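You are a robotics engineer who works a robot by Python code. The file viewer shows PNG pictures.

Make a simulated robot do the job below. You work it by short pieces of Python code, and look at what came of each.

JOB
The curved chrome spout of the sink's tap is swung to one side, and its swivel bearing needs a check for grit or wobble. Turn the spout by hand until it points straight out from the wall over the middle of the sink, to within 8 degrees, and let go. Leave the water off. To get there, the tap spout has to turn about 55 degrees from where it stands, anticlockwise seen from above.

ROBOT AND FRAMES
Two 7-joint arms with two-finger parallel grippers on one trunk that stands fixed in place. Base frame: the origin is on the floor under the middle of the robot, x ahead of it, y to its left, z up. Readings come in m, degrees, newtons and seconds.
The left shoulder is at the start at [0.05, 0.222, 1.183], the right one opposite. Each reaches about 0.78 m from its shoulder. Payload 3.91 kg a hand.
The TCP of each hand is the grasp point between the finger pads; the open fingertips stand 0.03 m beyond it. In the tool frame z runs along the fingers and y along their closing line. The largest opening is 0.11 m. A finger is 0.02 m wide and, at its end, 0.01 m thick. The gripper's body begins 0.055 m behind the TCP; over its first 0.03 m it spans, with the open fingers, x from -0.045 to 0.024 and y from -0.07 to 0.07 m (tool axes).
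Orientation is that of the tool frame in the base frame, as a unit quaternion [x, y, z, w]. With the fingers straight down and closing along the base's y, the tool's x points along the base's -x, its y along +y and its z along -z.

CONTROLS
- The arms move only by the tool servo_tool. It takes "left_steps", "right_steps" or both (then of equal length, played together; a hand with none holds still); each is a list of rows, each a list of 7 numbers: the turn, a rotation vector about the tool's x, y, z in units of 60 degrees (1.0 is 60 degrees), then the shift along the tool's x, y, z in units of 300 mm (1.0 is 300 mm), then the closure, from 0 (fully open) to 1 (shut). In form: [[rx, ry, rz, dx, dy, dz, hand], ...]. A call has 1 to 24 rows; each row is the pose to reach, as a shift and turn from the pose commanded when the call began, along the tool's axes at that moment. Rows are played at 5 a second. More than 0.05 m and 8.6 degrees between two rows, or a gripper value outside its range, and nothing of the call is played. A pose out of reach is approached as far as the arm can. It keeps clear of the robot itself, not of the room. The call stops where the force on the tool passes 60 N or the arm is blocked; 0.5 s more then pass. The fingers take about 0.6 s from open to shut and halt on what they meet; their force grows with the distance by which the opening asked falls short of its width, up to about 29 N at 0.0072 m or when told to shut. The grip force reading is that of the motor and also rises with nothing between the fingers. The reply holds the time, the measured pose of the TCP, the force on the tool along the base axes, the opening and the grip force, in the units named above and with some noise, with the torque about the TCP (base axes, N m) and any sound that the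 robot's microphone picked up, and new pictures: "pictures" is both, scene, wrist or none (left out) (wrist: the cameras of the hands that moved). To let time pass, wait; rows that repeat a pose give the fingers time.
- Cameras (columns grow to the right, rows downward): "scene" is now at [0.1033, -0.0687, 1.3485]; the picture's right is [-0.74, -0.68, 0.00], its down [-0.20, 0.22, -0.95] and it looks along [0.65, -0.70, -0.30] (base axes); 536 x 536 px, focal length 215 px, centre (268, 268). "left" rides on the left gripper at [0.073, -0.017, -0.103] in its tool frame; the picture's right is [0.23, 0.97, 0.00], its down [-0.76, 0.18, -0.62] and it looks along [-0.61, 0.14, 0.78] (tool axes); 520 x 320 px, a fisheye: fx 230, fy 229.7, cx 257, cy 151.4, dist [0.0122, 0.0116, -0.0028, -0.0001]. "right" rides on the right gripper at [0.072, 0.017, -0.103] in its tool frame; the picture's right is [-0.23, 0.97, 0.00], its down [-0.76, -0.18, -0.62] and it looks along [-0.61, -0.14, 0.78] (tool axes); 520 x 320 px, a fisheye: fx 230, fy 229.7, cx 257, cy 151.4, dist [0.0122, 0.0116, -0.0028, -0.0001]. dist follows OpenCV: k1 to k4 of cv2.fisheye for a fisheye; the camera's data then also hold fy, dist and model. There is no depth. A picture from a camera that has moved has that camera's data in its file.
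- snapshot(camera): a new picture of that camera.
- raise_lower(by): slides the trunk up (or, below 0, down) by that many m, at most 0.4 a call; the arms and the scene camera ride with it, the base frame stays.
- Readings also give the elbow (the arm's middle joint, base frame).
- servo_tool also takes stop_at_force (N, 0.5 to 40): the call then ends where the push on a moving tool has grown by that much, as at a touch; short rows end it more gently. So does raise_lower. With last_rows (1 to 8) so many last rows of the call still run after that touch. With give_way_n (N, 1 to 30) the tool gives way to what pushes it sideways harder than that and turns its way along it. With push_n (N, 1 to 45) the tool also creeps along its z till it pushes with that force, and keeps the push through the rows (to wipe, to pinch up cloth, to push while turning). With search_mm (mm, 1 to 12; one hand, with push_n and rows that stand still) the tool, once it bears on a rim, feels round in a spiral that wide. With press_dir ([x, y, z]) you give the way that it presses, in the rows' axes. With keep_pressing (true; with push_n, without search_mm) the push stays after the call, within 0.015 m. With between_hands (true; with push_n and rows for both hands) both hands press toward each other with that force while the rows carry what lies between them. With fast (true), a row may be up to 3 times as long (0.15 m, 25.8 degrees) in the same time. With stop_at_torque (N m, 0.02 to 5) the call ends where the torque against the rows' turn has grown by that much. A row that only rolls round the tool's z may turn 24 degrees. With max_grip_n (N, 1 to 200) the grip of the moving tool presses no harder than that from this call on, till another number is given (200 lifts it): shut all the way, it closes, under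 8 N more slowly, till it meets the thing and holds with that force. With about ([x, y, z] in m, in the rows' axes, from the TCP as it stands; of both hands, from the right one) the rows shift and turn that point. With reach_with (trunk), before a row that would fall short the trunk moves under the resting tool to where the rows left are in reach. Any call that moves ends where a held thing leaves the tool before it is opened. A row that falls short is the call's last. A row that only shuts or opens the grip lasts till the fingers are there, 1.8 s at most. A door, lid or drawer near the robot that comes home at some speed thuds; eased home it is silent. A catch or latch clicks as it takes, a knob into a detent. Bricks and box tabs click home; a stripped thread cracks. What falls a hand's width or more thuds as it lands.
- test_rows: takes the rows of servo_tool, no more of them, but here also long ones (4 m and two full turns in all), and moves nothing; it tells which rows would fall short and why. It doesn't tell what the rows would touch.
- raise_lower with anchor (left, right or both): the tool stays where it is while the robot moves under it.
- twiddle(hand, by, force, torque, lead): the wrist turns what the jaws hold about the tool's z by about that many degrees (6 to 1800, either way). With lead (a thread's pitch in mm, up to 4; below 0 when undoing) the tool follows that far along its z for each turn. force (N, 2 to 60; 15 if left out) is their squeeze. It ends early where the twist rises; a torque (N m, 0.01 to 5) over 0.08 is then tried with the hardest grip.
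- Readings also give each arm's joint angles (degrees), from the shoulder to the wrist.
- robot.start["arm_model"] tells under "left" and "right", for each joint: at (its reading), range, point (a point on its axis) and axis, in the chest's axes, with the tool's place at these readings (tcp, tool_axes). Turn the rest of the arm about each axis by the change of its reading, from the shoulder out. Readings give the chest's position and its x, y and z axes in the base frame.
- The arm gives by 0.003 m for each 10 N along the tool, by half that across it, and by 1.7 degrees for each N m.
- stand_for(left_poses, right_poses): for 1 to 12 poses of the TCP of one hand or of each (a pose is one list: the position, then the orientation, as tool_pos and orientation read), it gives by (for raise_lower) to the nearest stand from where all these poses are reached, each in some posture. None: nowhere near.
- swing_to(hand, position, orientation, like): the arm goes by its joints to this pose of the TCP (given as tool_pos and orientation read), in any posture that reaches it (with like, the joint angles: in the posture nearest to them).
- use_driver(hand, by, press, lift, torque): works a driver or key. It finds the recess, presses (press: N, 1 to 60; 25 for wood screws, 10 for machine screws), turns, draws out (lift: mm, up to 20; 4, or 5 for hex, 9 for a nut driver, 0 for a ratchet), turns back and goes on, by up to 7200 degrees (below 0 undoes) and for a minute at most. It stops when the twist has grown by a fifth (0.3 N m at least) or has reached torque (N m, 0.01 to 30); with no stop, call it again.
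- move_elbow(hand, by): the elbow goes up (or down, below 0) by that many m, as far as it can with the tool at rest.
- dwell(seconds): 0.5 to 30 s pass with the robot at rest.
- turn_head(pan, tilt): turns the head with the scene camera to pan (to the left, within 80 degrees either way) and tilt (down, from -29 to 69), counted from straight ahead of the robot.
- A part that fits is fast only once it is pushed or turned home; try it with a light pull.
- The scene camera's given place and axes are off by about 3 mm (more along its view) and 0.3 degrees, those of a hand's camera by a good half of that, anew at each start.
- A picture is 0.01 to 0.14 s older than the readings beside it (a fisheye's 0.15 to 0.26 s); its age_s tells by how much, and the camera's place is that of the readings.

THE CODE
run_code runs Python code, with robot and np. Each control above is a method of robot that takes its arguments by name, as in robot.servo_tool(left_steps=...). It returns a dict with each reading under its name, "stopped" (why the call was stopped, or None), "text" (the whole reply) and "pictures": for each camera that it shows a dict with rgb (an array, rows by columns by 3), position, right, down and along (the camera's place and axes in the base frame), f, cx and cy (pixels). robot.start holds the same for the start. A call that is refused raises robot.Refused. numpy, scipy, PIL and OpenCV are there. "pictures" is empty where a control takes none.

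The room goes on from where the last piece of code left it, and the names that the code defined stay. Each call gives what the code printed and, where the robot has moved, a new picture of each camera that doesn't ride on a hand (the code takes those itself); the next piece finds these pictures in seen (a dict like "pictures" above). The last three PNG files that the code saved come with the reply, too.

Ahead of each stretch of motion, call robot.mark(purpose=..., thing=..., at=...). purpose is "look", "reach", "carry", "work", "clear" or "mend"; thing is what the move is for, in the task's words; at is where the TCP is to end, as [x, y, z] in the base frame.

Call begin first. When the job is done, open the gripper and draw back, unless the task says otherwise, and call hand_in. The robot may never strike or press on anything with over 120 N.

Request:
begin()

```text
The code runs in /workdir/runs/start0.
time: 0.0
left_tool_pos: [0.2781, -0.0264, 1.3241]
left_orientation: [-0.001, 1.0, 0.0, -0.001]
left_ft_force: [-0.1, -0.2, 0.7]
left_moment: [0.01, -0.04, -0.01]
left_width: 0.1098
left_finger_force: 0.1
left_joint angles: [135.7, 6.8, -76.9, 80.6, -45.0, 110.6, -92.0]
left_elbow: [0.2545, 0.2337, 1.3992]
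right_tool_pos: [0.2587, -0.3085, 1.2852]
right_orientation: [-0.001, 1.0, -0.001, 0.0]
right_ft_force: [0.6, -0.4, 0.2]
right_moment: [0.02, 0.0, 0.02]
right_width: 0.1099
right_finger_force: 0.0
right_joint angles: [11.2, 127.8, 28.4, 109.6, -38.3, 107.8, -145.5]
right_elbow: [0.027, -0.4539, 1.3736]
trunk travel left (down, up): [-0.425, 0.057]
chest position: [-0.0001, -0.0, 1.1828]
chest axes: [[1.0, 0.0, 0.0], [0.0, 1.0, 0.0], [0.0, 0.0, 1.0]]
head pan, tilt: [-47.4, 17.4]
at 0 s; pictures: scene
```

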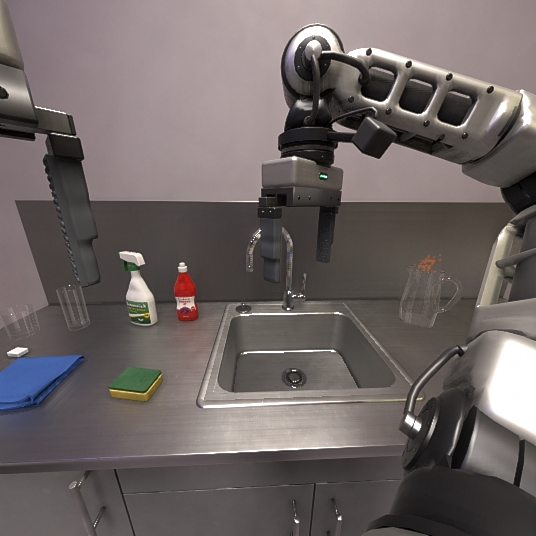

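```python
from PIL import Image
import cv2
print(robot.start.keys())
print(robot.start['arm_model'])
s0=robot.snapshot(camera='scene'); l0=robot.snapshot(camera='left'); r0=robot.snapshot(camera='right')
for s in (s0,l0,r0):
    for k,p in s['pictures'].items():
        print(k,{a:b for a,b in p.items() if a!='rgb'})
def crop(p,box,z,name):
    im=Image.fromarray(p['rgb']).crop(box); im=im.resize((im.width*z,im.height*z),Image.BICUBIC); im.save(name)
S0=s0['pictures']['scene'];L0=l0['pictures']['left'];R0=r0['pictures']['right']
crop(S0,(190,190,430,430),4,'a.png')
crop(L0,(0,0,520,320),2,'b.png')
crop(R0,(0,0,520,320),2,'c.png')
```

```text
dict_keys(['stopped', 'text', 'time', 'left_tool_pos', 'left_orientation', 'left_ft_force', 'left_moment', 'left_width', 'left_finger_force', 'left_joint angles', 'left_elbow', 'right_tool_pos', 'right_orientation', 'right_ft_force', 'right_moment', 'right_width', 'right_finger_force', 'right_joint angles', 'right_elbow', 'trunk travel left (down, up)', 'chest position', 'chest axes', 'head pan, tilt', 'pictures', 'arm_model'])
{'left': {'at': [135.68, 6.8, -76.91, 80.57, -45.03, 110.64, -91.97], 'range': [[-66.0, 170.0], [-23.0, 147.0], [-147.0, 147.0], [2.0, 144.0], [-164.0, 164.0], [-115.0, 115.0], [-172.0, 172.0]], 'point': [[0.05, 0.1578, 0.0], [0.05, 0.2222, 0.0], [0.1119, 0.2328, 0.0634], [0.2548, 0.2381, 0.2163], [0.2718, 0.1575, 0.2621], [0.2783, -0.0255, 0.3314], [0.2784, -0.0256, 0.2764]], 'axis': [[0.0, -1.0, 0.0], [-0.7155, 0.0, 0.6986], [-0.6937, -0.1184, -0.7105], [0.7156, -0.225, -0.6612], [-0.0332, 0.9347, -0.3539], [0.9994, 0.0357, 0.0006], [-0.0006, 0.0016, 1.0]], 'slides': [False, False, False, False, False, False, False], 'tcp': [0.2784, -0.0258, 0.1414], 'tool_axes': [[-1.0, -0.0014, -0.0006], [-0.0014, 1.0, -0.0016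], [0.0006, -0.0016, -1.0]]}, 'right': {'at': [11.23, 127.81, 28.35, 109.6, -38.25, 107.84, -145.48], 'range': [[-66.0, 170.0], [-23.0, 147.0], [-147.0, 147.0], [2.0, 144.0], [-164.0, 164.0], [-115.0, 115.0], [-172.0, 172.0]], 'point': [[0.05, -0.1578, 0.0], [0.05, -0.2222, 0.0], [0.0393, -0.2928, 0.0537], [0.0303, -0.4515, 0.1897], [0.1056, -0.4148, 0.2329], [0.2592, -0.3092, 0.293], [0.2592, -0.3092, 0.238]], 'axis': [[0.0, -1.0, 0.0], [-0.9808, 0.0, -0.1948], [-0.1194, -0.7901, 0.6013], [-0.6012, 0.5395, 0.5895], [0.7844, 0.5393, 0.3065], [-0.5666, 0.824, 0.0002], [0.0, 0.0002, -1.0]], 'slides': [False, False, False, False, False, False, False], 'tcp': [0.2592, -0.3091, 0.103], 'tool_axes': [[-1.0, 0.0002, 0.0], [0.0002, 1.0, 0.0002], [0.0, 0.0002, -1.0]]}}
scene {'position': array([ 0.1033, -0.0687,  1.3485]), 'right': array([-0.7359, -0.6771,  0.    ]), 'down': array([-0.2021,  0.2197, -0.9544]), 'along': array([ 0.6462, -0.7023, -0.2985]), 'f': 214.7, 'cx': 268.0, 'cy': 268.0, 'age_s': 0.038}
left {'position': array([ 0.2055, -0.0427,  1.4268]), 'right': array([-0.228 ,  0.9736, -0.0019]), 'down': array([0.7605, 0.1792, 0.6242]), 'along': array([ 0.6081,  0.1409, -0.7813]), 'f': 230.0, 'cx': 257.0, 'cy': 151.4, 'fy': 229.7, 'dist': array([ 0.0122,  0.0116, -0.0028, -0.0001]), 'model': 'fisheye', 'age_s': 0.205}
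right {'position': array([ 0.1894, -0.2914,  1.388 ]), 'right': array([ 2.277e-01,  9.737e-01, -3.000e-04]), 'down': array([ 0.7617, -0.1779,  0.6231]), 'along': array([ 0.6066, -0.142 , -0.7822]), 'f': 230.0, 'cx': 257.0, 'cy': 151.4, 'fy': 229.7, 'dist': array([ 0.0122,  0.0116, -0.0028, -0.0001]), 'model': 'fisheye', 'age_s': 0.221}
at 0 s; pictures: a.png, b.png, c.png
```

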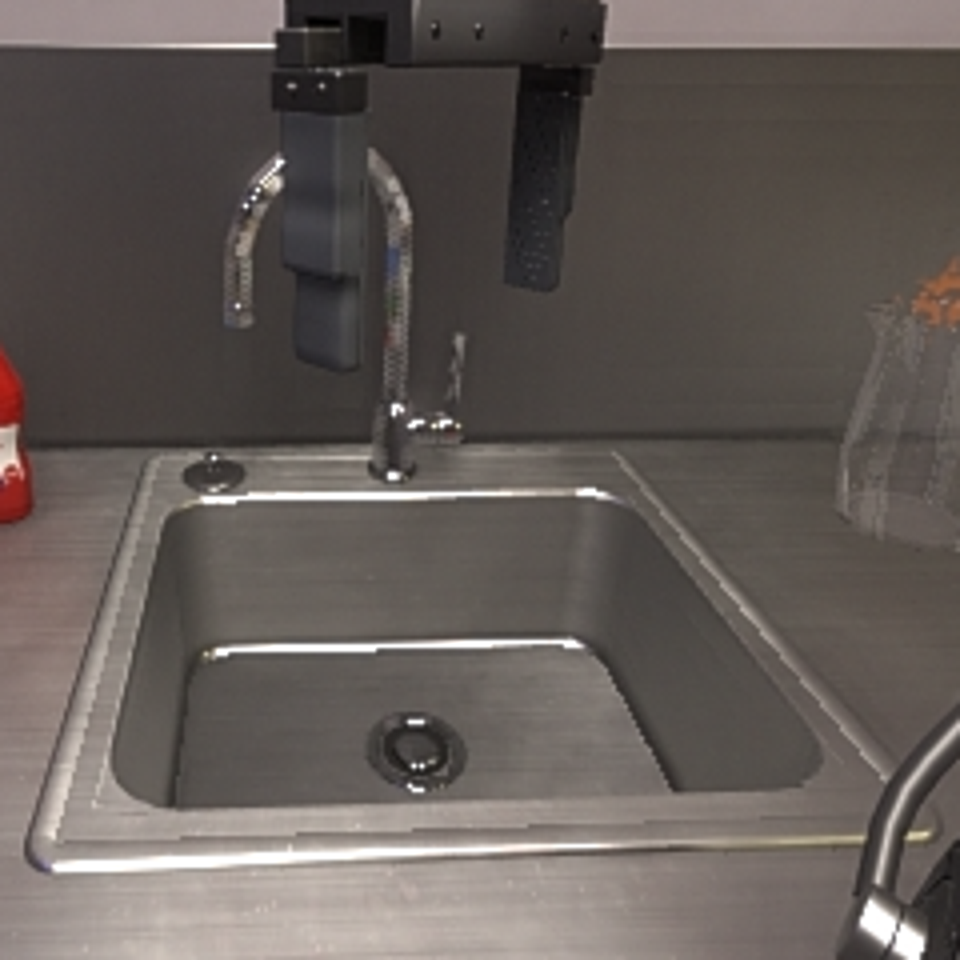

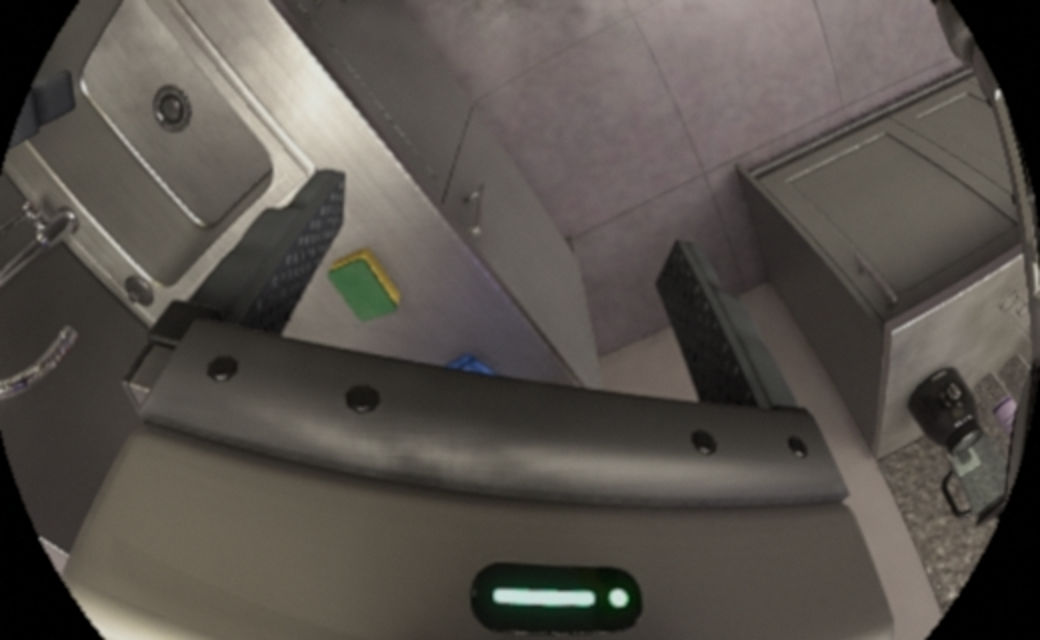

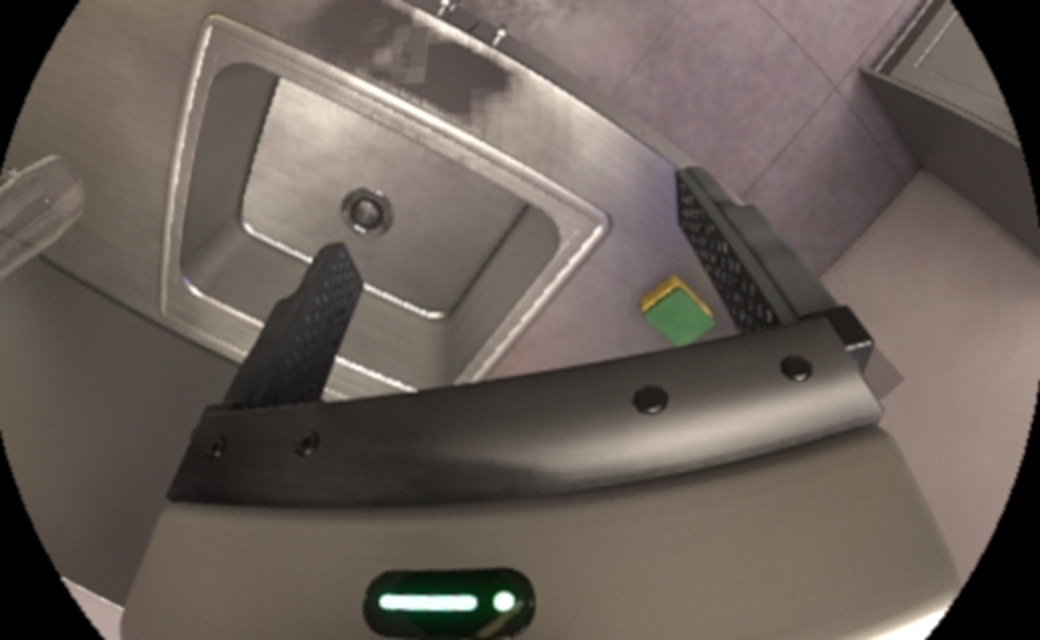

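```python
def ray(p,u,v):
    if p.get('model')=='fisheye':
        K=np.array([[p['f'],0,p['cx']],[0,p['fy'],p['cy']],[0,0,1.]])
        x=(u-p['cx'])/p['f']; y=(v-p['cy'])/p['fy']; td=np.hypot(x,y); k=p['dist']; th=td
        for _ in range(30):
            th=td/(1+k[0]*th**2+k[1]*th**4+k[2]*th**6+k[3]*th**8)
        d=np.array([np.sin(th)*x/td,np.sin(th)*y/td,np.cos(th)])
    else:
        d=np.array([(u-p['cx'])/p['f'],(v-p['cy'])/p['f'],1.])
    w=d[0]*p['right']+d[1]*p['down']+d[2]*p['along']
    return np.array(p['position']),w/np.linalg.norm(w)
def proj(p,X):
    d=np.array(X)-p['position']; c=np.array([d@p['right'],d@p['down'],d@p['along']])
    if p.get('model')=='fisheye':
        r=np.hypot(c[0],c[1]); th=np.arctan2(r,c[2]); k=p['dist']
        td=th*(1+k[0]*th**2+k[1]*th**4+k[2]*th**6+k[3]*th**8)
        return np.array([p['cx']+p['f']*td*c[0]/r,p['cy']+p['fy']*td*c[1]/r])
    return np.array([p['cx']+p['f']*c[0]/c[2],p['cy']+p['f']*c[1]/c[2]])
def tri(rs):
    A=np.zeros((3,3));b=np.zeros(3)
    for o,d in rs:
        M=np.eye(3)-np.outer(d,d);A+=M;b+=M@o
    X=np.linalg.solve(A,b)
    return X,[round(float(np.linalg.norm(np.cross(X-o,d))),4) for o,d in rs]
def onz(r,z):
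    o,d=r; return o+d*(z-o[2])/d[2]
sc=lambda x,y: ray(S0,190+x/4,190+y/4)
lc=lambda x,y: ray(L0,x/2,y/2)
rc=lambda x,y: ray(R0,x/2,y/2)
print('drain',tri([sc(416,750),lc(172,107),rc(367,212)]))
print('FL',tri([sc(30,862),rc(610,220)]))
print('FR',tri([sc(940,832),rc(210,15)]))
print('BR',tri([sc(618,452),rc(162,316)]))
print('plug',tri([sc(213,474),lc(139,290)]))
print('tip',tri([sc(238,325),lc(70,330)]))
print('base',tri([sc(392,470),lc(64,222)]))
print('sponge',tri([ray(S0,136,379),lc(362,290),rc(680,316)]))
crop(S0,(230,200,330,320),8,'a.png')
crop(L0,(0,70,100,220),7,'b.png')
```

```text
drain (array([ 0.45601303, -0.59870388,  0.7349933 ]), [0.0048, 0.0038, 0.0016])
FL (array([ 0.47176227, -0.23608577,  0.90176407]), [0.0034, 0.0034])
FR (array([ 0.09533887, -0.61448112,  0.89955102]), [0.0007, 0.0007])
BR (array([ 0.4695712 , -1.01172458,  0.87653562]), [0.0015, 0.0015])
plug (array([ 0.71161537, -0.58334977,  0.92987351]), [0.0032, 0.0032])
tip (array([ 0.6188211 , -0.53978504,  1.12242959]), [0.004, 0.004])
base (array([ 0.61296316, -0.75991482,  0.90549273]), [0.0079, 0.0079])
sponge (array([ 0.61060685, -0.16085525,  0.94102273]), [0.0047, 0.0024, 0.0025])
at 0 s; pictures: a.png, b.png
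```

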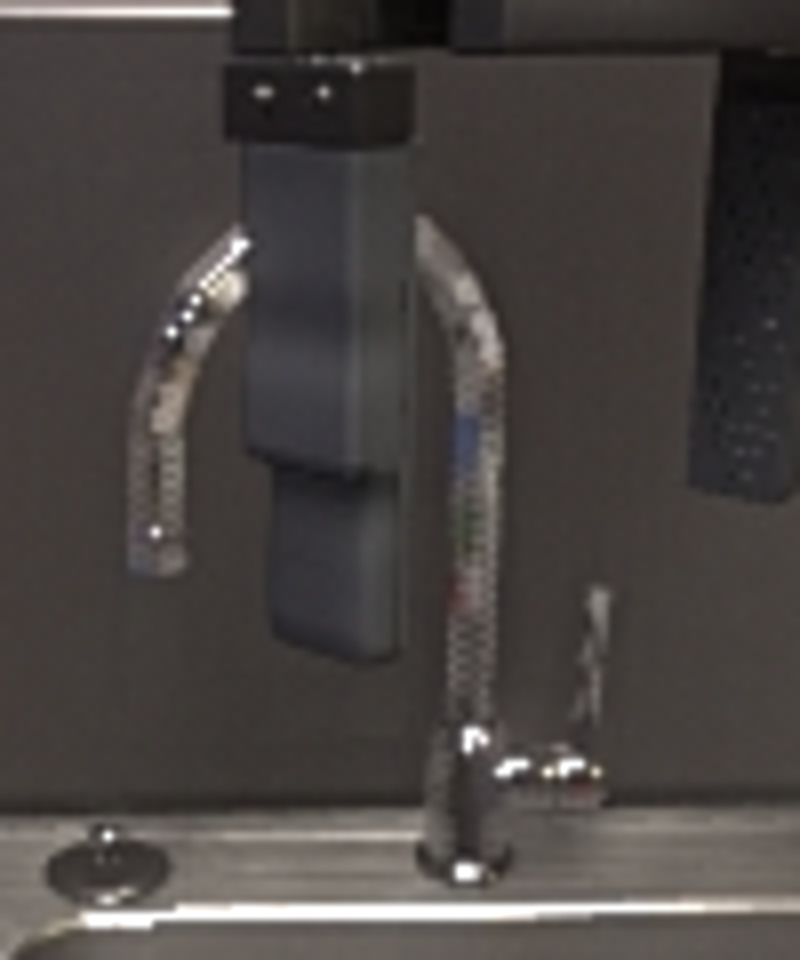

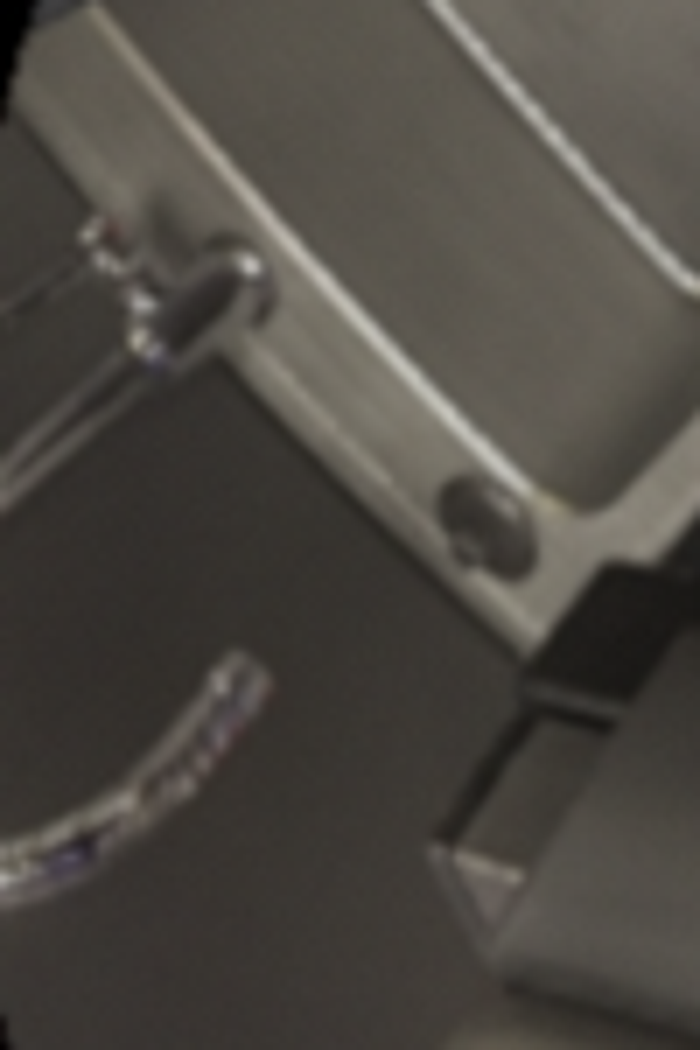

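```python
from scipy.spatial.transform import Rotation as Rot, Slerp
from scipy.optimize import least_squares
s8=lambda x,y: ray(S0,230+x/8,200+y/8)
l7=lambda x,y: ray(L0,x/7,70+y/7)
print('tip',tri([s8(158,572),l7(255,665)]))
print('base',tri([s8(464,862),l7(235,285)]),onz(s8(464,862),0.905),onz(l7(235,285),0.905))
print('plug',tri([s8(108,872),l7(488,528)]),onz(s8(108,872),0.905),onz(l7(488,528),0.905))
for n,uv in dict(red=(187,320),spray=(143,324),jug=(418,324),wallL=(100,304),wallR=(390,299),edgeL=(5,464),edgeR=(400,445)).items(): print(n,onz(ray(S0,*uv),0.9))
AM=robot.start['arm_model']['right']
def fk(q,chest=np.array([0,0,1.1828])):
    R=np.eye(3);t=np.zeros(3);pts=[]
    for i in range(7):
        a=np.array(AM['axis'][i]);p=np.array(AM['point'][i])
        pts.append(R@p+t+chest)
        Ri=Rot.from_rotvec(a/np.linalg.norm(a)*np.radians(q[i]-AM['at'][i])).as_matrix()
        t=R@(p-Ri@p)+t;R=R@Ri
    return R@np.array(AM['tcp'])+t+chest,R@np.array(AM['tool_axes']).T,pts
def ori(yaw,pitch,camup=False):
    y,p=np.radians([yaw,pitch])
    z=np.array([np.cos(y)*np.cos(p),np.sin(y)*np.cos(p),-np.sin(p)])
    yy=np.array([-np.sin(y),np.cos(y),0.])*(-1 if camup else 1)
    return np.column_stack([np.cross(yy,z),yy,z])
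lo,hi=np.array(AM['range']).T
def ik(P,R,q0):
    def f(q):
        p,r,_=fk(q)
        return np.r_[(p-P)*1000,Rot.from_matrix(r@R.T).as_rotvec()*200,(q-q0)*0.01]
    s=least_squares(f,np.clip(q0,lo+3,hi-3),bounds=(lo+2,hi-2));return s.x,np.linalg.norm(s.fun[:6])
B=np.array([0.61,-0.755]);rad=0.195
q00=np.array(AM['at'])
P0=np.array(r0['right_tool_pos']);Q0=Rot.from_quat(r0['right_orientation'])
for camup in (False,True):
  for yaw0,pitch in ((-55,15),(-60,0),(-50,25)):
    tip=np.r_[B+rad*np.array([np.cos(np.radians(80)),np.sin(np.radians(80))]),1.14]
    R1=ori(yaw0,pitch,camup);pre=tip-0.11*R1[:,2]
    q=q00.copy();sl=Slerp([0,1],Rot.concatenate([Q0,Rot.from_matrix(R1)]));em=0
    for s in np.linspace(0,1,12)[1:]:
        q,e=ik(P0+(pre-P0)*s,sl(s).as_matrix(),q);em=max(em,e)
    print(camup,yaw0,pitch,'turn',np.degrees((Q0.inv()*Rot.from_matrix(R1)).magnitude()).round(),'pre',q.round(),round(em,1),fk(q)[2][3].round(2))
    for a in (0,28,55):
        P=np.r_[B+rad*np.array([np.cos(np.radians(80+a)),np.sin(np.radians(80+a))]),1.14]
        q,e=ik(P,ori(yaw0+a,pitch,camup),q);print('   ',a,q.round(),round(e,1),fk(q)[2][3].round(2))
```

```text
tip (array([ 0.62576667, -0.54538183,  1.11694209]), [0.0019, 0.0019])
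base (array([ 0.61576849, -0.76141668,  0.90011967]), [0.0052, 0.0052]) [ 0.60749361 -0.74505522  0.905     ] [ 0.61339582 -0.76307536  0.905     ]
plug (array([ 0.7276273 , -0.59811079,  0.91599744]), [0.0032, 0.0032]) [ 0.74128761 -0.60659375  0.905     ] [ 0.74023753 -0.61479262  0.905     ]
red [ 0.84413432 -0.40202528  0.9       ]
spray [ 0.94054421 -0.27416023  0.9       ]
jug [ 0.16830983 -0.98469142  0.9       ]
wallL [ 1.26545574 -0.20137259  0.9       ]
wallR [ 0.30771419 -1.15353081  0.9       ]
edgeL [0.62594372 0.0569382  0.9       ]
edgeR [ 0.1145187  -0.45610322  0.9       ]
Traceback (most recent call last):
  File "code3", line 32, in <module>
    P0=np.array(r0['right_tool_pos']);Q0=Rot.from_quat(r0['right_orientation'])
                ~~^^^^^^^^^^^^^^^^^^
KeyError: 'right_tool_pos'
at 0 s; pictures: none, as the robot has not moved
```

```python
P0=np.array(robot.start['right_tool_pos']);Q0=Rot.from_quat(robot.start['right_orientation'])
for camup in (False,True):
  for yaw0,pitch in ((-55,15),(-60,0),(-50,25),(-45,10)):
    tip=np.r_[B+rad*np.array([np.cos(np.radians(80)),np.sin(np.radians(80))]),1.14]
    R1=ori(yaw0,pitch,camup);pre=tip-0.11*R1[:,2]
    q=q00.copy();sl=Slerp([0,1],Rot.concatenate([Q0,Rot.from_matrix(R1)]));em=0
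    for s in np.linspace(0,1,12)[1:]:
        q,e=ik(P0+(pre-P0)*s,sl(s).as_matrix(),q);em=max(em,e)
    print(camup,yaw0,pitch,'turn',np.degrees((Q0.inv()*Rot.from_matrix(R1)).magnitude()).round(),'pre',q.round(),round(em,1),fk(q)[2][3].round(2))
    for a in (0,28,55):
        P=np.r_[B+rad*np.array([np.cos(np.radians(80+a)),np.sin(np.radians(80+a))]),1.14]
        q,e=ik(P,ori(yaw0+a,pitch,camup),q);print('   ',a,q.round(),round(e,1),fk(q)[2][3].round(2))
```

```text
False -55 15 turn 91.0 pre [ -43.  144.   19.   90. -132.   68.  -63.] 0.0 [ 0.23 -0.39  1.35]
    0 [ -59.  144.   21.   61. -130.   50.  -71.] 0.0 [ 0.27 -0.39  1.29]
    28 [ -24.  108.   10.   94. -161.   33.  -83.] 0.0 [ 0.11 -0.5   1.26]
    55 [  19.  110.  -41.   84. -151.  -19. -103.] 0.0 [ 0.04 -0.51  1.27]
False -60 0 turn 104.0 pre [ -57.  145.   26.   87. -147.   85.  -53.] 0.0 [ 0.27 -0.39  1.3 ]
    0 [ -64.  145.   21.   62. -146.   63.  -57.] 8.8 [ 0.28 -0.39  1.27]
    28 [ -37.  145.  -10.   95. -162.   50.  -32.] 45.7 [ 0.21 -0.4   1.36]
    55 [  14.  110.  -46.   89.  -92.  -31. -159.] 0.0 [ 0.04 -0.51  1.27]
False -50 25 turn 80.0 pre [ -36.  140.   18.   88. -120.   58.  -79.] 0.0 [ 0.2  -0.41  1.36]
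    0 [ -56.  142.   22.   60. -115.   43.  -88.] 0.0 [ 0.26 -0.4   1.3 ]
    28 [ -20.  117.    1.   90. -132.   21. -103.] 0.0 [ 0.11 -0.49  1.3 ]
    55 [  -5.  122.  -34.   77. -143.  -33.  -98.] 0.0 [ 0.08 -0.48  1.33]
False -45 10 turn 90.0 pre [ -41.  130.   22.  100. -153.   67.  -64.] 0.0 [ 0.19 -0.45  1.32]
    0 [ -58.  136.   25.   69. -151.   47.  -65.] 0.0 [ 0.25 -0.42  1.28]
    28 [ -44.   94.   40.   92. -162.   22. -103.] 0.0 [ 0.08 -0.52  1.19]
    55 [ -64.   86.   54.   70. -162.  -35. -109.] 45.0 [ 0.05 -0.52  1.17]
True -55 15 turn 137.0 pre [ -37.  145.   -5.  103. -162.   57. -170.] 161.9 [ 0.21 -0.39  1.36]
    0 [ -54.  145.   -8.   69. -162.   29. -170.] 144.4 [ 0.26 -0.4   1.31]
    28 [ -42.  145.  -13.   90. -162.   43. -170.] 157.6 [ 0.22 -0.4   1.35]
    55 [ -39.  145.  -20.   95. -162.   48. -170.] 230.6 [ 0.22 -0.4   1.36]
True -60 0 turn 138.0 pre [ -49.  145.    1.  101. -162.   77. -170.] 161.4 [ 0.25 -0.39  1.33]
    0 [ -59.  145.   -4.   72. -162.   53. -170.] 150.7 [ 0.27 -0.39  1.29]
    28 [ -50.  145.  -10.   91. -162.   67. -170.] 137.8 [ 0.25 -0.4   1.32]
    55 [ -52.  145.  -17.   93. -162.   75. -170.] 199.2 [ 0.25 -0.4   1.32]
True -50 25 turn 138.0 pre [ -31.  145.   -9.   99. -162.   36. -170.] 164.2 [ 0.19 -0.4   1.38]
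    0 [ -64.  145.  -15.   28. -162.  -31. -170.] 133.4 [ 0.27 -0.4   1.27]
    28 [ -64.  145.  -24.   15. -162.  -57. -170.] 161.2 [ 0.27 -0.4   1.27]
    55 [ -64.  144.  -29.   10. -162.  -65. -170.] 238.5 [ 0.27 -0.4   1.27]
True -45 10 turn 146.0 pre [ -39.  145.   -5.  105. -162.   63. -170.] 152.6 [ 0.22 -0.39  1.36]
    0 [ -55.  145.   -6.   68. -162.   33. -170.] 143.6 [ 0.26 -0.39  1.31]
    28 [ -43.  145.  -11.   91. -162.   48. -170.] 175.3 [ 0.23 -0.4   1.35]
    55 [ -41.  145.  -18.   95. -162.   54. -170.] 255.6 [ 0.22 -0.4   1.35]
at 0 s; pictures: none, as the robot has not moved
```

```python
def rows_for(poses,Pc,Rc,grip):
    out=[]
    for i,(P,R) in enumerate(poses):
        rv=np.degrees(Rot.from_matrix(Rc.T@R).as_rotvec())/60
        d=Rc.T@(np.array(P)-Pc)/0.3
        g=grip[i] if np.ndim(grip) else grip
        out.append([float(x) for x in np.r_[rv,d,g]])
    return out
def arcP(a,z=1.14): return np.r_[B+rad*np.array([np.cos(np.radians(a)),np.sin(np.radians(a))]),z]
Rc0=Q0.as_matrix()
for yaw0,pitch,co in ((-60,25,55),(-55,25,55),(-60,20,55),(-60,20,30)):
    R1=ori(yaw0,pitch);tip=arcP(80);pre=tip-0.12*R1[:,2]
    sl=Slerp([0,1],Rot.concatenate([Q0,Rot.from_matrix(R1)]))
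    poses=[(P0+(pre-P0)*s,sl(s).as_matrix()) for s in np.linspace(0,1,9)[1:]]
    poses+=[(tip-0.06*R1[:,2],R1),(tip,R1)]
    poses+=[(arcP(80+55*s),ori(yaw0+co*s,pitch)) for s in np.linspace(0,1,9)[1:]]
    Pe,Re=poses[-1]
    poses+=[(Pe-d*Re[:,2],Re) for d in (0.05,0.1,0.15)]
    t=robot.test_rows(right_steps=rows_for(poses,P0,Rc0,0.))
    print(yaw0,pitch,co,t['text'])
```

```text
-60 25 55 every row is in reach
-55 25 55 every row is in reach
-60 20 55 every row is in reach
-60 20 30 every row is in reach
at 0 s; pictures: scene
```

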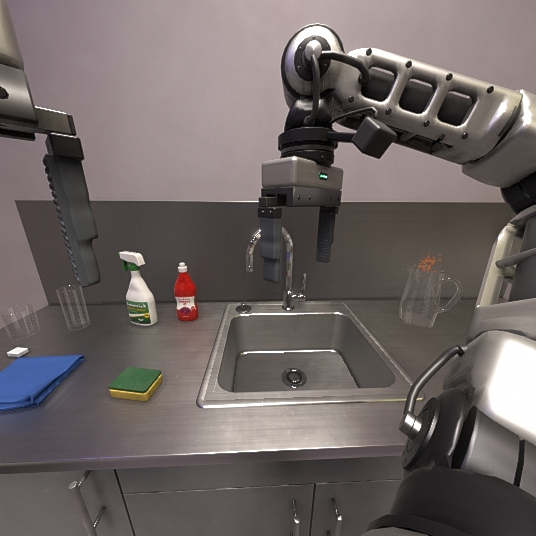

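```python
def ease(n):
    s=np.linspace(0,1,n+1)[1:]; return s*s*(3-2*s)
PITCH=22;YAW0=-60
R1=ori(YAW0,PITCH);tip=np.array([0.640,-0.560,1.14]);pre=tip-0.12*R1[:,2]
sl=Slerp([0,1],Rot.concatenate([Q0,Rot.from_matrix(R1)]))
poses=[(P0+(pre-P0)*s,sl(s).as_matrix()) for s in ease(17)]
robot.mark(purpose='reach',thing='tap spout',at=[float(x) for x in tip])
r=robot.servo_tool(right_steps=rows_for(poses,P0,Rc0,0.),pictures='none')
print(r['text']);Pc,Rc=poses[-1]
R1p=robot.snapshot(camera='right')['pictures']['right'];S1=robot.snapshot(camera='scene')['pictures']['scene']
print({a:b for a,b in R1p.items() if a!='rgb'},{a:b for a,b in S1.items() if a!='rgb'})
crop(R1p,(0,0,520,320),2,'a.png');crop(S1,(220,190,350,320),7,'b.png')
```

```text
time: 3.9
left_tool_pos: [0.2783, -0.0263, 1.3241]
left_orientation: [-0.001, 1.0, 0.0, -0.001]
left_ft_force: [0.0, 1.1, -0.7]
left_moment: [0.0, 0.01, 0.03]
left_width: 0.1098
left_finger_force: 0.1
left_joint angles: [135.6, 6.8, -76.9, 80.7, -45.0, 110.6, -91.9]
left_elbow: [0.2557, 0.2364, 1.4005]
right_tool_pos: [0.5841, -0.4637, 1.1853]
right_orientation: [0.417, 0.716, -0.281, 0.484]
right_ft_force: [-0.3, 0.4, -0.2]
right_moment: [0.02, 0.01, 0.05]
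right_width: 0.1099
right_finger_force: 0.2
right_joint angles: [-47.3, 140.3, 34.6, 83.8, -124.9, 77.1, -76.0]
right_elbow: [0.2359, -0.4044, 1.3343]
right joints allow a turn about the tool's z of: [260.0, -100.0]
trunk travel left (down, up): [-0.425, 0.057]
chest position: [-0.0, 0.0001, 1.1832]
chest axes: [[1.0, 0.0, -0.0001], [0.0, 1.0, -0.0001], [0.0001, 0.0001, 1.0]]
head pan, tilt: [-47.4, 17.4]
{'position': array([ 0.5415, -0.3503,  1.1563]), 'right': array([0.8875, 0.4079, 0.2144]), 'down': array([-0.3034,  0.1669,  0.9382]), 'along': array([ 0.3468, -0.8977,  0.2718]), 'f': 230.0, 'cx': 257.0, 'cy': 151.4, 'fy': 229.7, 'dist': array([ 0.0122,  0.0116, -0.0028, -0.0001]), 'model': 'fisheye', 'age_s': 0.238} {'position': array([ 0.1034, -0.0685,  1.3489]), 'right': array([-7.359e-01, -6.771e-01,  2.000e-04]), 'down': array([-0.2022,  0.2196, -0.9544]), 'along': array([ 0.6462, -0.7024, -0.2985]), 'f': 214.7, 'cx': 268.0, 'cy': 268.0, 'age_s': 0.055}
at 4 s; pictures: scene, a.png, b.png
```

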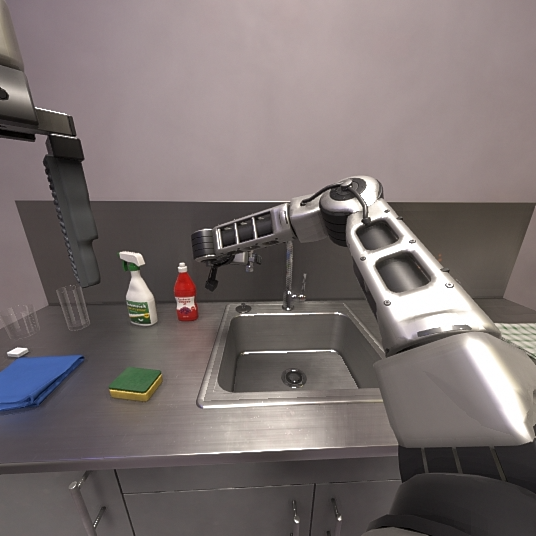

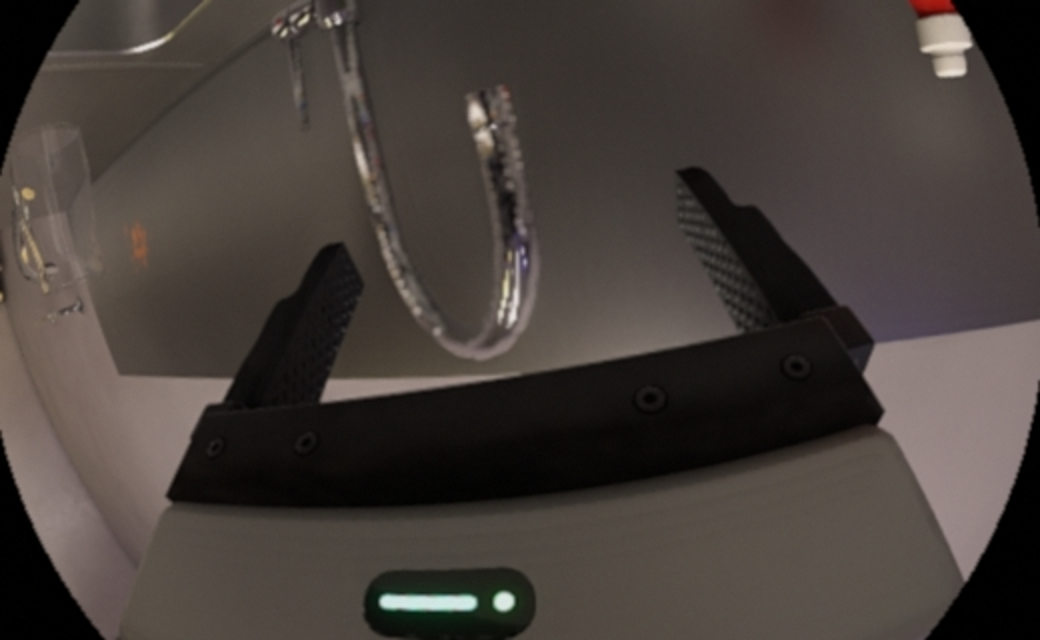

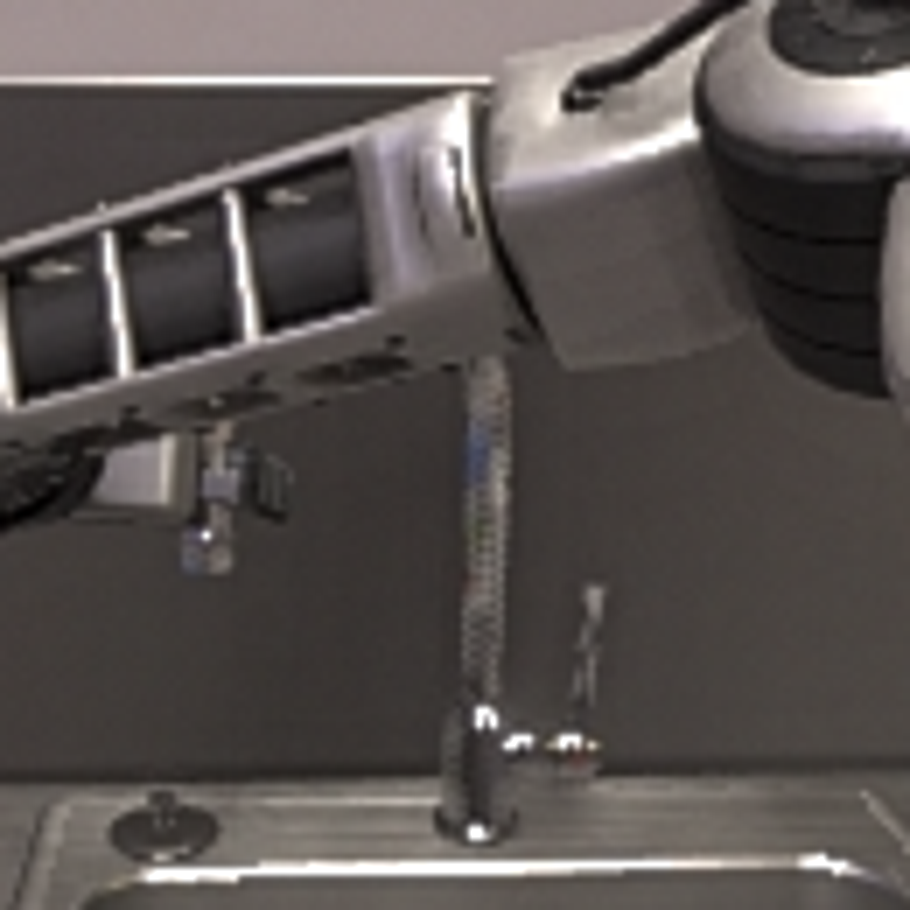

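```python
r1=lambda x,y: ray(R1p,x/2,y/2)
print('tip',tri([s8(158,570),r1(487,93)]),tri([s8(158,570),l7(255,665),r1(487,93)]))
print('lever top',tri([s8(600,588),r1(305,128)]))
def xy_int(rs):
    A=[];b=[]
    for o,d in rs:
        n=np.array([-d[1],d[0]]);n/=np.linalg.norm(n);A.append(n);b.append(n@o[:2])
    x=np.linalg.lstsq(np.array(A),np.array(b),rcond=None)[0];return x,(np.array(A)@x-b).round(4)
for nm,rs in dict(scene=[s8(464,862),s8(472,700),s8(476,550),s8(480,400)],hand=[r1(343,40),r1(353,95),r1(366,155),r1(380,205)],left=[l7(235,285),l7(150,350),l7(70,425),l7(10,485)],
   tip_s=[s8(157,565),s8(155,500),s8(157,450)],tip_h=[r1(487,95),r1(494,130),r1(502,165),r1(510,205)]).items():
    print(nm,[round(np.degrees(np.arctan2(d[1],d[0])),2) for o,d in rs])
print('riser',xy_int([s8(472,700),s8(476,550),r1(353,95),r1(366,155)]))
print('end',xy_int([s8(157,565),s8(155,500),r1(487,95),r1(494,130)]))
crop(R1p,(130,0,300,190),5,'a.png')
```

```text
tip (array([ 0.62585113, -0.54352206,  1.11718981]), [0.0004, 0.0004]) (array([ 0.62692648, -0.54638913,  1.11687851]), [0.0016, 0.0018, 0.0003])
lever top (array([ 0.54926185, -0.77394421,  1.06910238]), [0.0006, 0.0006])
scene [np.float64(-53.3), np.float64(-53.4), np.float64(-53.38), np.float64(-53.36)]
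hand [np.float64(-82.21), np.float64(-82.37), np.float64(-82.44), np.float64(-82.24)]
left [np.float64(-60.48), np.float64(-60.67), np.float64(-60.58), np.float64(-60.49)]
tip_s [np.float64(-42.24), np.float64(-42.23), np.float64(-42.34)]
tip_h [np.float64(-66.43), np.float64(-66.55), np.float64(-66.54), np.float64(-66.66)]
riser (array([ 0.59157402, -0.72595139]), array([ 0.0002, -0.0002, -0.0002,  0.0002]))
end (array([ 0.6250313 , -0.54233839]), array([ 0.0001, -0.0001, -0.0002,  0.0002]))
at 4 s; pictures: a.png
```

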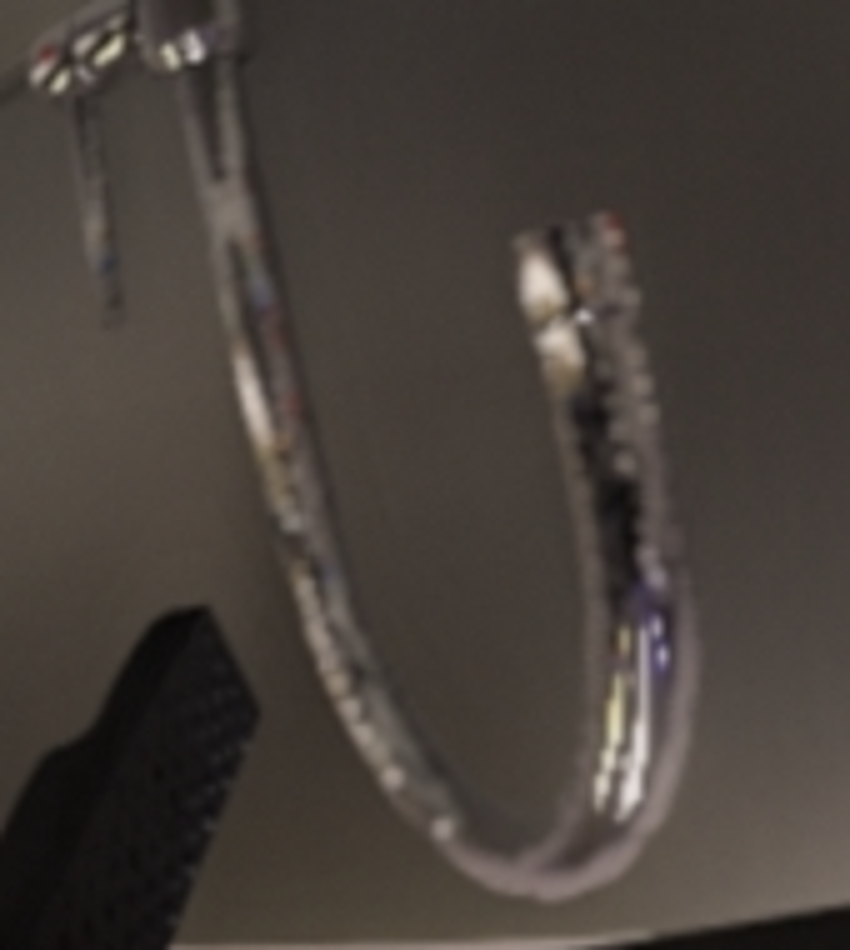

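```python
B=np.array([0.5918,-0.7263]);G=np.array([0.6255,-0.5430,1.149])
e=ease(7)
poses=[(Pc+(G-Pc)*s,Rc) for s in e]+[(G,Rc)]*2
grip=[0.4*s for s in e]+[0.4,1.0]
robot.mark(purpose='reach',thing='tap spout',at=[float(x) for x in G])
r=robot.servo_tool(right_steps=rows_for(poses[:7]+poses[8:],Pc,Rc,grip[:7]+grip[8:]),max_grip_n=14,pictures='none')
print(r['text']);Pc,Rc=poses[-1]
R2p=robot.snapshot(camera='right')['pictures']['right']
crop(R2p,(0,0,520,320),2,'a.png')
```

```text
time: 8.1
left_tool_pos: [0.2783, -0.0263, 1.3241]
left_orientation: [-0.001, 1.0, 0.0, -0.001]
left_ft_force: [0.8, 0.2, -0.8]
left_moment: [-0.03, -0.02, 0.0]
left_width: 0.1098
left_finger_force: 0.0
left_joint angles: [135.6, 6.8, -76.9, 80.7, -45.0, 110.6, -91.9]
left_elbow: [0.2557, 0.2364, 1.4005]
right_tool_pos: [0.6264, -0.5446, 1.1506]
right_orientation: [0.415, 0.719, -0.279, 0.482]
right_ft_force: [0.8, 1.0, -0.6]
right_moment: [0.01, -0.01, 0.02]
right_width: 0.023
right_finger_force: 14.1
right_joint angles: [-57.6, 140.3, 32.5, 64.0, -124.4, 61.4, -82.1]
right_elbow: [0.2592, -0.4016, 1.2963]
right joints allow a turn about the tool's z of: [260.0, -90.0]
trunk travel left (down, up): [-0.425, 0.057]
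chest position: [-0.0, 0.0001, 1.1832]
chest axes: [[1.0, 0.0, -0.0001], [0.0, 1.0, -0.0001], [0.0001, 0.0001, 1.0]]
head pan, tilt: [-47.4, 17.4]
at 8 s; pictures: scene, a.png
```

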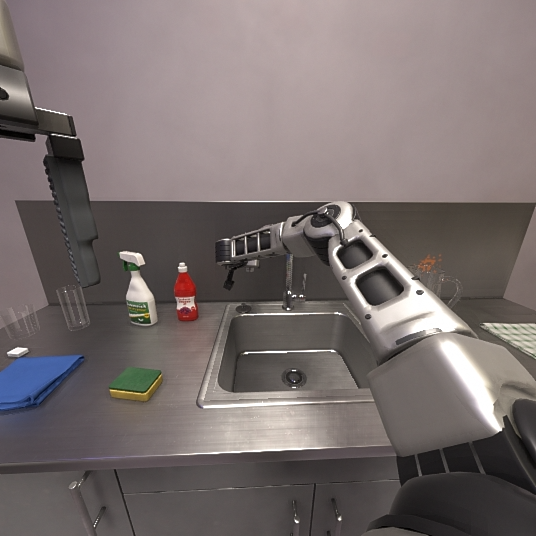

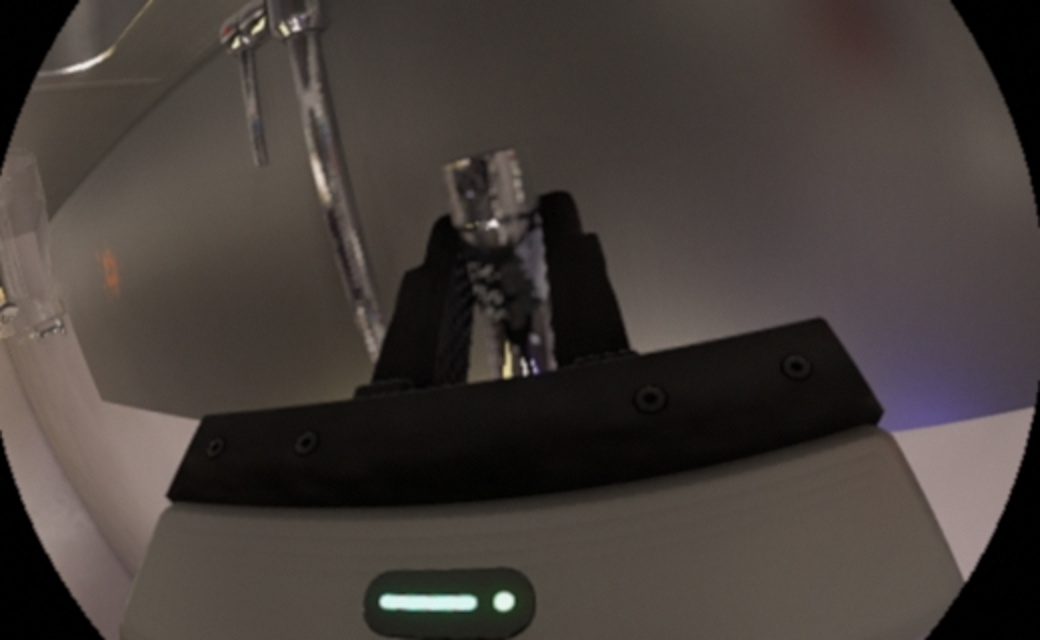

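```python
r2=lambda x,y: ray(R2p,x/2,y/2)
print('riser',xy_int([s8(472,700),s8(476,550),r1(353,95),r1(366,155),r2(310,80),r2(328,170),l7(150,350),l7(70,425)]))
print('end',xy_int([s8(157,565),s8(155,500),r1(487,95),r1(494,130),r2(481,162),r2(491,205)]))
Pm=np.array(r['right_tool_pos']);Rm=Rot.from_quat(r['right_orientation']).as_matrix()
v=Pm[:2]-B;a0=np.degrees(np.arctan2(v[1],v[0]));print(a0,np.linalg.norm(v))
def turned(P,R,da):
    Z=Rot.from_euler('z',da,degrees=True).as_matrix();c=np.r_[B,0]
    return c+Z@(P-c),Z@R
DA=135-a0
s=np.linspace(0,1,19)[1:]
poses=[turned(Pm,Rm,DA*x) for x in s]
rows=rows_for(poses,Pm,Rm,1.0)
print(poses[-1][0],robot.test_rows(right_steps=rows)['text'])
```

```text
riser (array([ 0.59424186, -0.73129521]), array([-0.0009, -0.0012,  0.0017,  0.0022, -0.0023, -0.0015,  0.0016,
        0.0003]))
end (array([ 0.62445184, -0.54177763]), array([ 0.0001, -0.    , -0.0005, -0.0001,  0.0003,  0.0002]))
79.21860017646584 0.18496499668856264
[ 0.46101 -0.59551  1.1506 ] every row is in reach
at 8 s; pictures: scene
```

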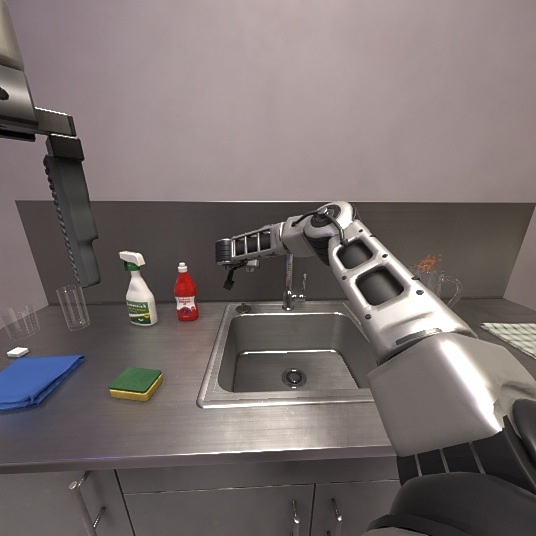

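```python
B=np.array([0.593,-0.729]);DA=55.0
poses=[turned(Pm,Rm,DA*x) for x in s]
robot.mark(purpose='work',thing='tap spout',at=[float(x) for x in poses[-1][0]])
r=robot.servo_tool(right_steps=rows_for(poses,Pm,Rm,1.0),stop_at_force=20,pictures='none')
print(r['stopped']);print(r['text'])
R3p=robot.snapshot(camera='right')['pictures']['right'];S3=robot.snapshot(camera='scene')['pictures']['scene']
crop(R3p,(0,0,520,320),2,'a.png');crop(S3,(220,190,350,320),7,'b.png')
```

```text
None
time: 16.1
left_tool_pos: [0.2803, -0.027, 1.3248]
left_orientation: [-0.001, 1.0, 0.0, -0.001]
left_ft_force: [1.2, -0.3, -0.7]
left_moment: [0.0, 0.0, -0.01]
left_width: 0.1098
left_finger_force: 0.1
left_joint angles: [135.7, 6.7, -76.9, 80.5, -45.0, 110.7, -92.0]
left_elbow: [0.2572, 0.2407, 1.3994]
right_tool_pos: [0.4615, -0.596, 1.1507]
right_orientation: [0.039, 0.827, -0.027, 0.56]
right_ft_force: [8.3, -8.6, 3.8]
right_moment: [0.0, -0.01, -0.06]
right_width: 0.023
right_finger_force: 14.8
right_joint angles: [6.3, 125.4, -39.4, 93.9, -121.5, -15.0, -116.9]
right_elbow: [0.0471, -0.472, 1.3442]
right joints allow a turn about the tool's z of: [300.0, -90.0]
trunk travel left (down, up): [-0.425, 0.057]
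chest position: [0.0017, -0.0001, 1.1832]
chest axes: [[1.0, 0.0, -0.001], [0.0, 1.0, 0.0008], [0.001, -0.0008, 1.0]]
head pan, tilt: [-47.4, 17.4]
at 16 s; pictures: scene, a.png, b.png
```

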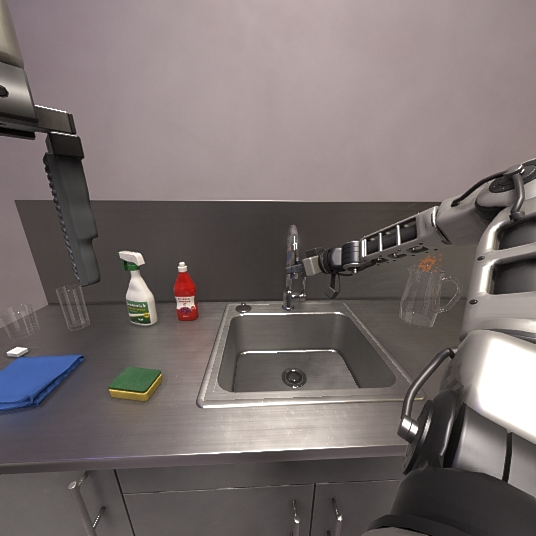

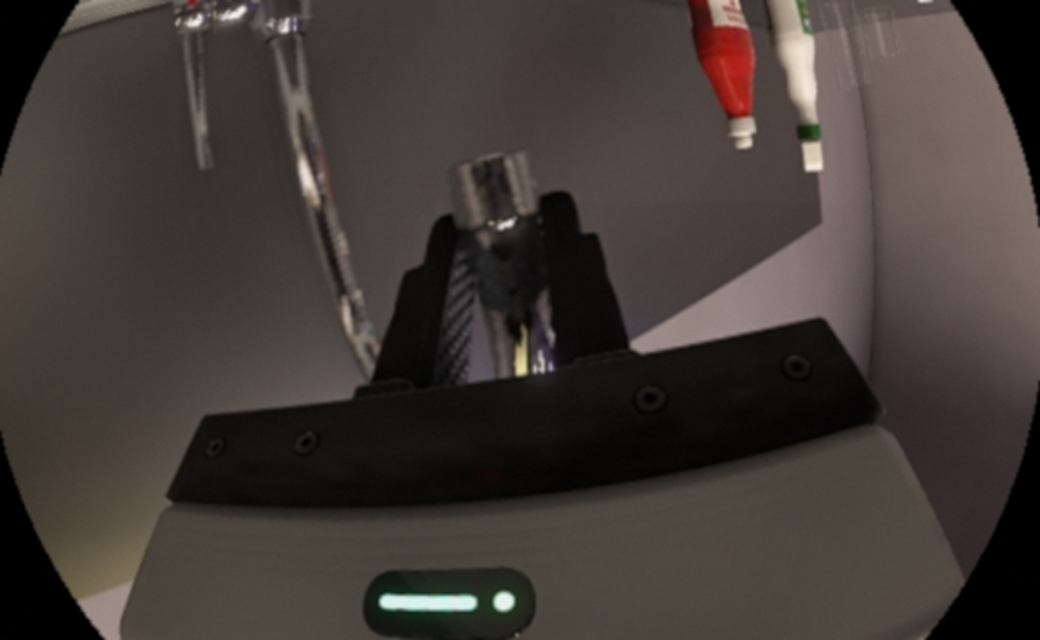

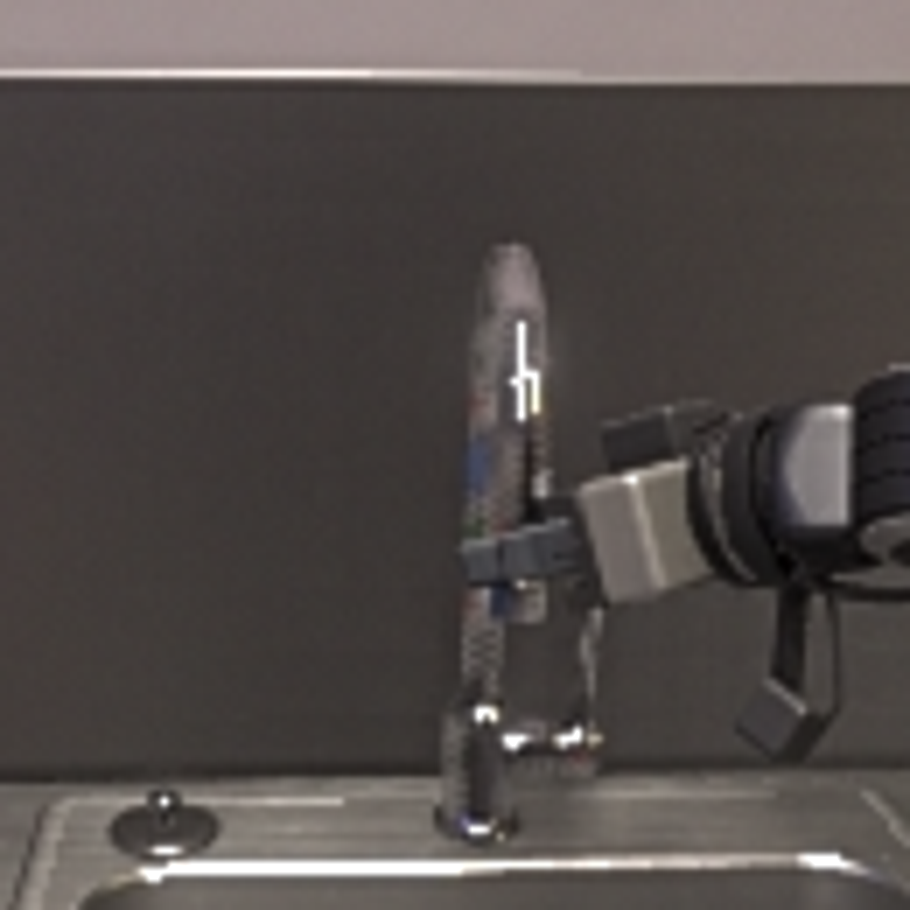

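```python
r3=lambda x,y: ray(R3p,x/2,y/2); s7=lambda x,y: ray(S3,220+x/7,190+y/7)
Bx,res=xy_int([s8(472,700),s8(476,550),r1(353,95),r1(366,155),r2(310,80),r2(328,170),r3(295,80),r3(313,170),r3(326,225)]);print('riser',Bx,res)
E,res=xy_int([s7(518,612),r3(489,165),r3(498,205)]);print('end',E,res)
v=E-Bx;print(np.degrees(np.arctan2(v[1],v[0])),np.linalg.norm(v))
Pm=np.array(r['right_tool_pos']);Rm=Rot.from_quat(r['right_orientation']).as_matrix()
end=Pm-0.13*Rm[:,2]+np.array([0,0,0.02])
poses=[(Pm,Rm)]*2+[(Pm+(end-Pm)*x,Rm) for x in ease(8)]
grip=[0.3,0.0]+[0.]*8
print(end,robot.test_rows(right_steps=rows_for(poses,Pm,Rm,grip))['text'])
```

```text
riser [ 0.59584337 -0.73862002] [-0.0039 -0.0043  0.0023  0.0028 -0.0011 -0.0003  0.0011  0.0018  0.0023]
end [ 0.47971477 -0.60005573] [-0.  0. -0.]
129.96585231344125 0.18079245984359987
[ 0.34133602 -0.58451352  1.21895639] every row is in reach
at 16 s; pictures: scene
```

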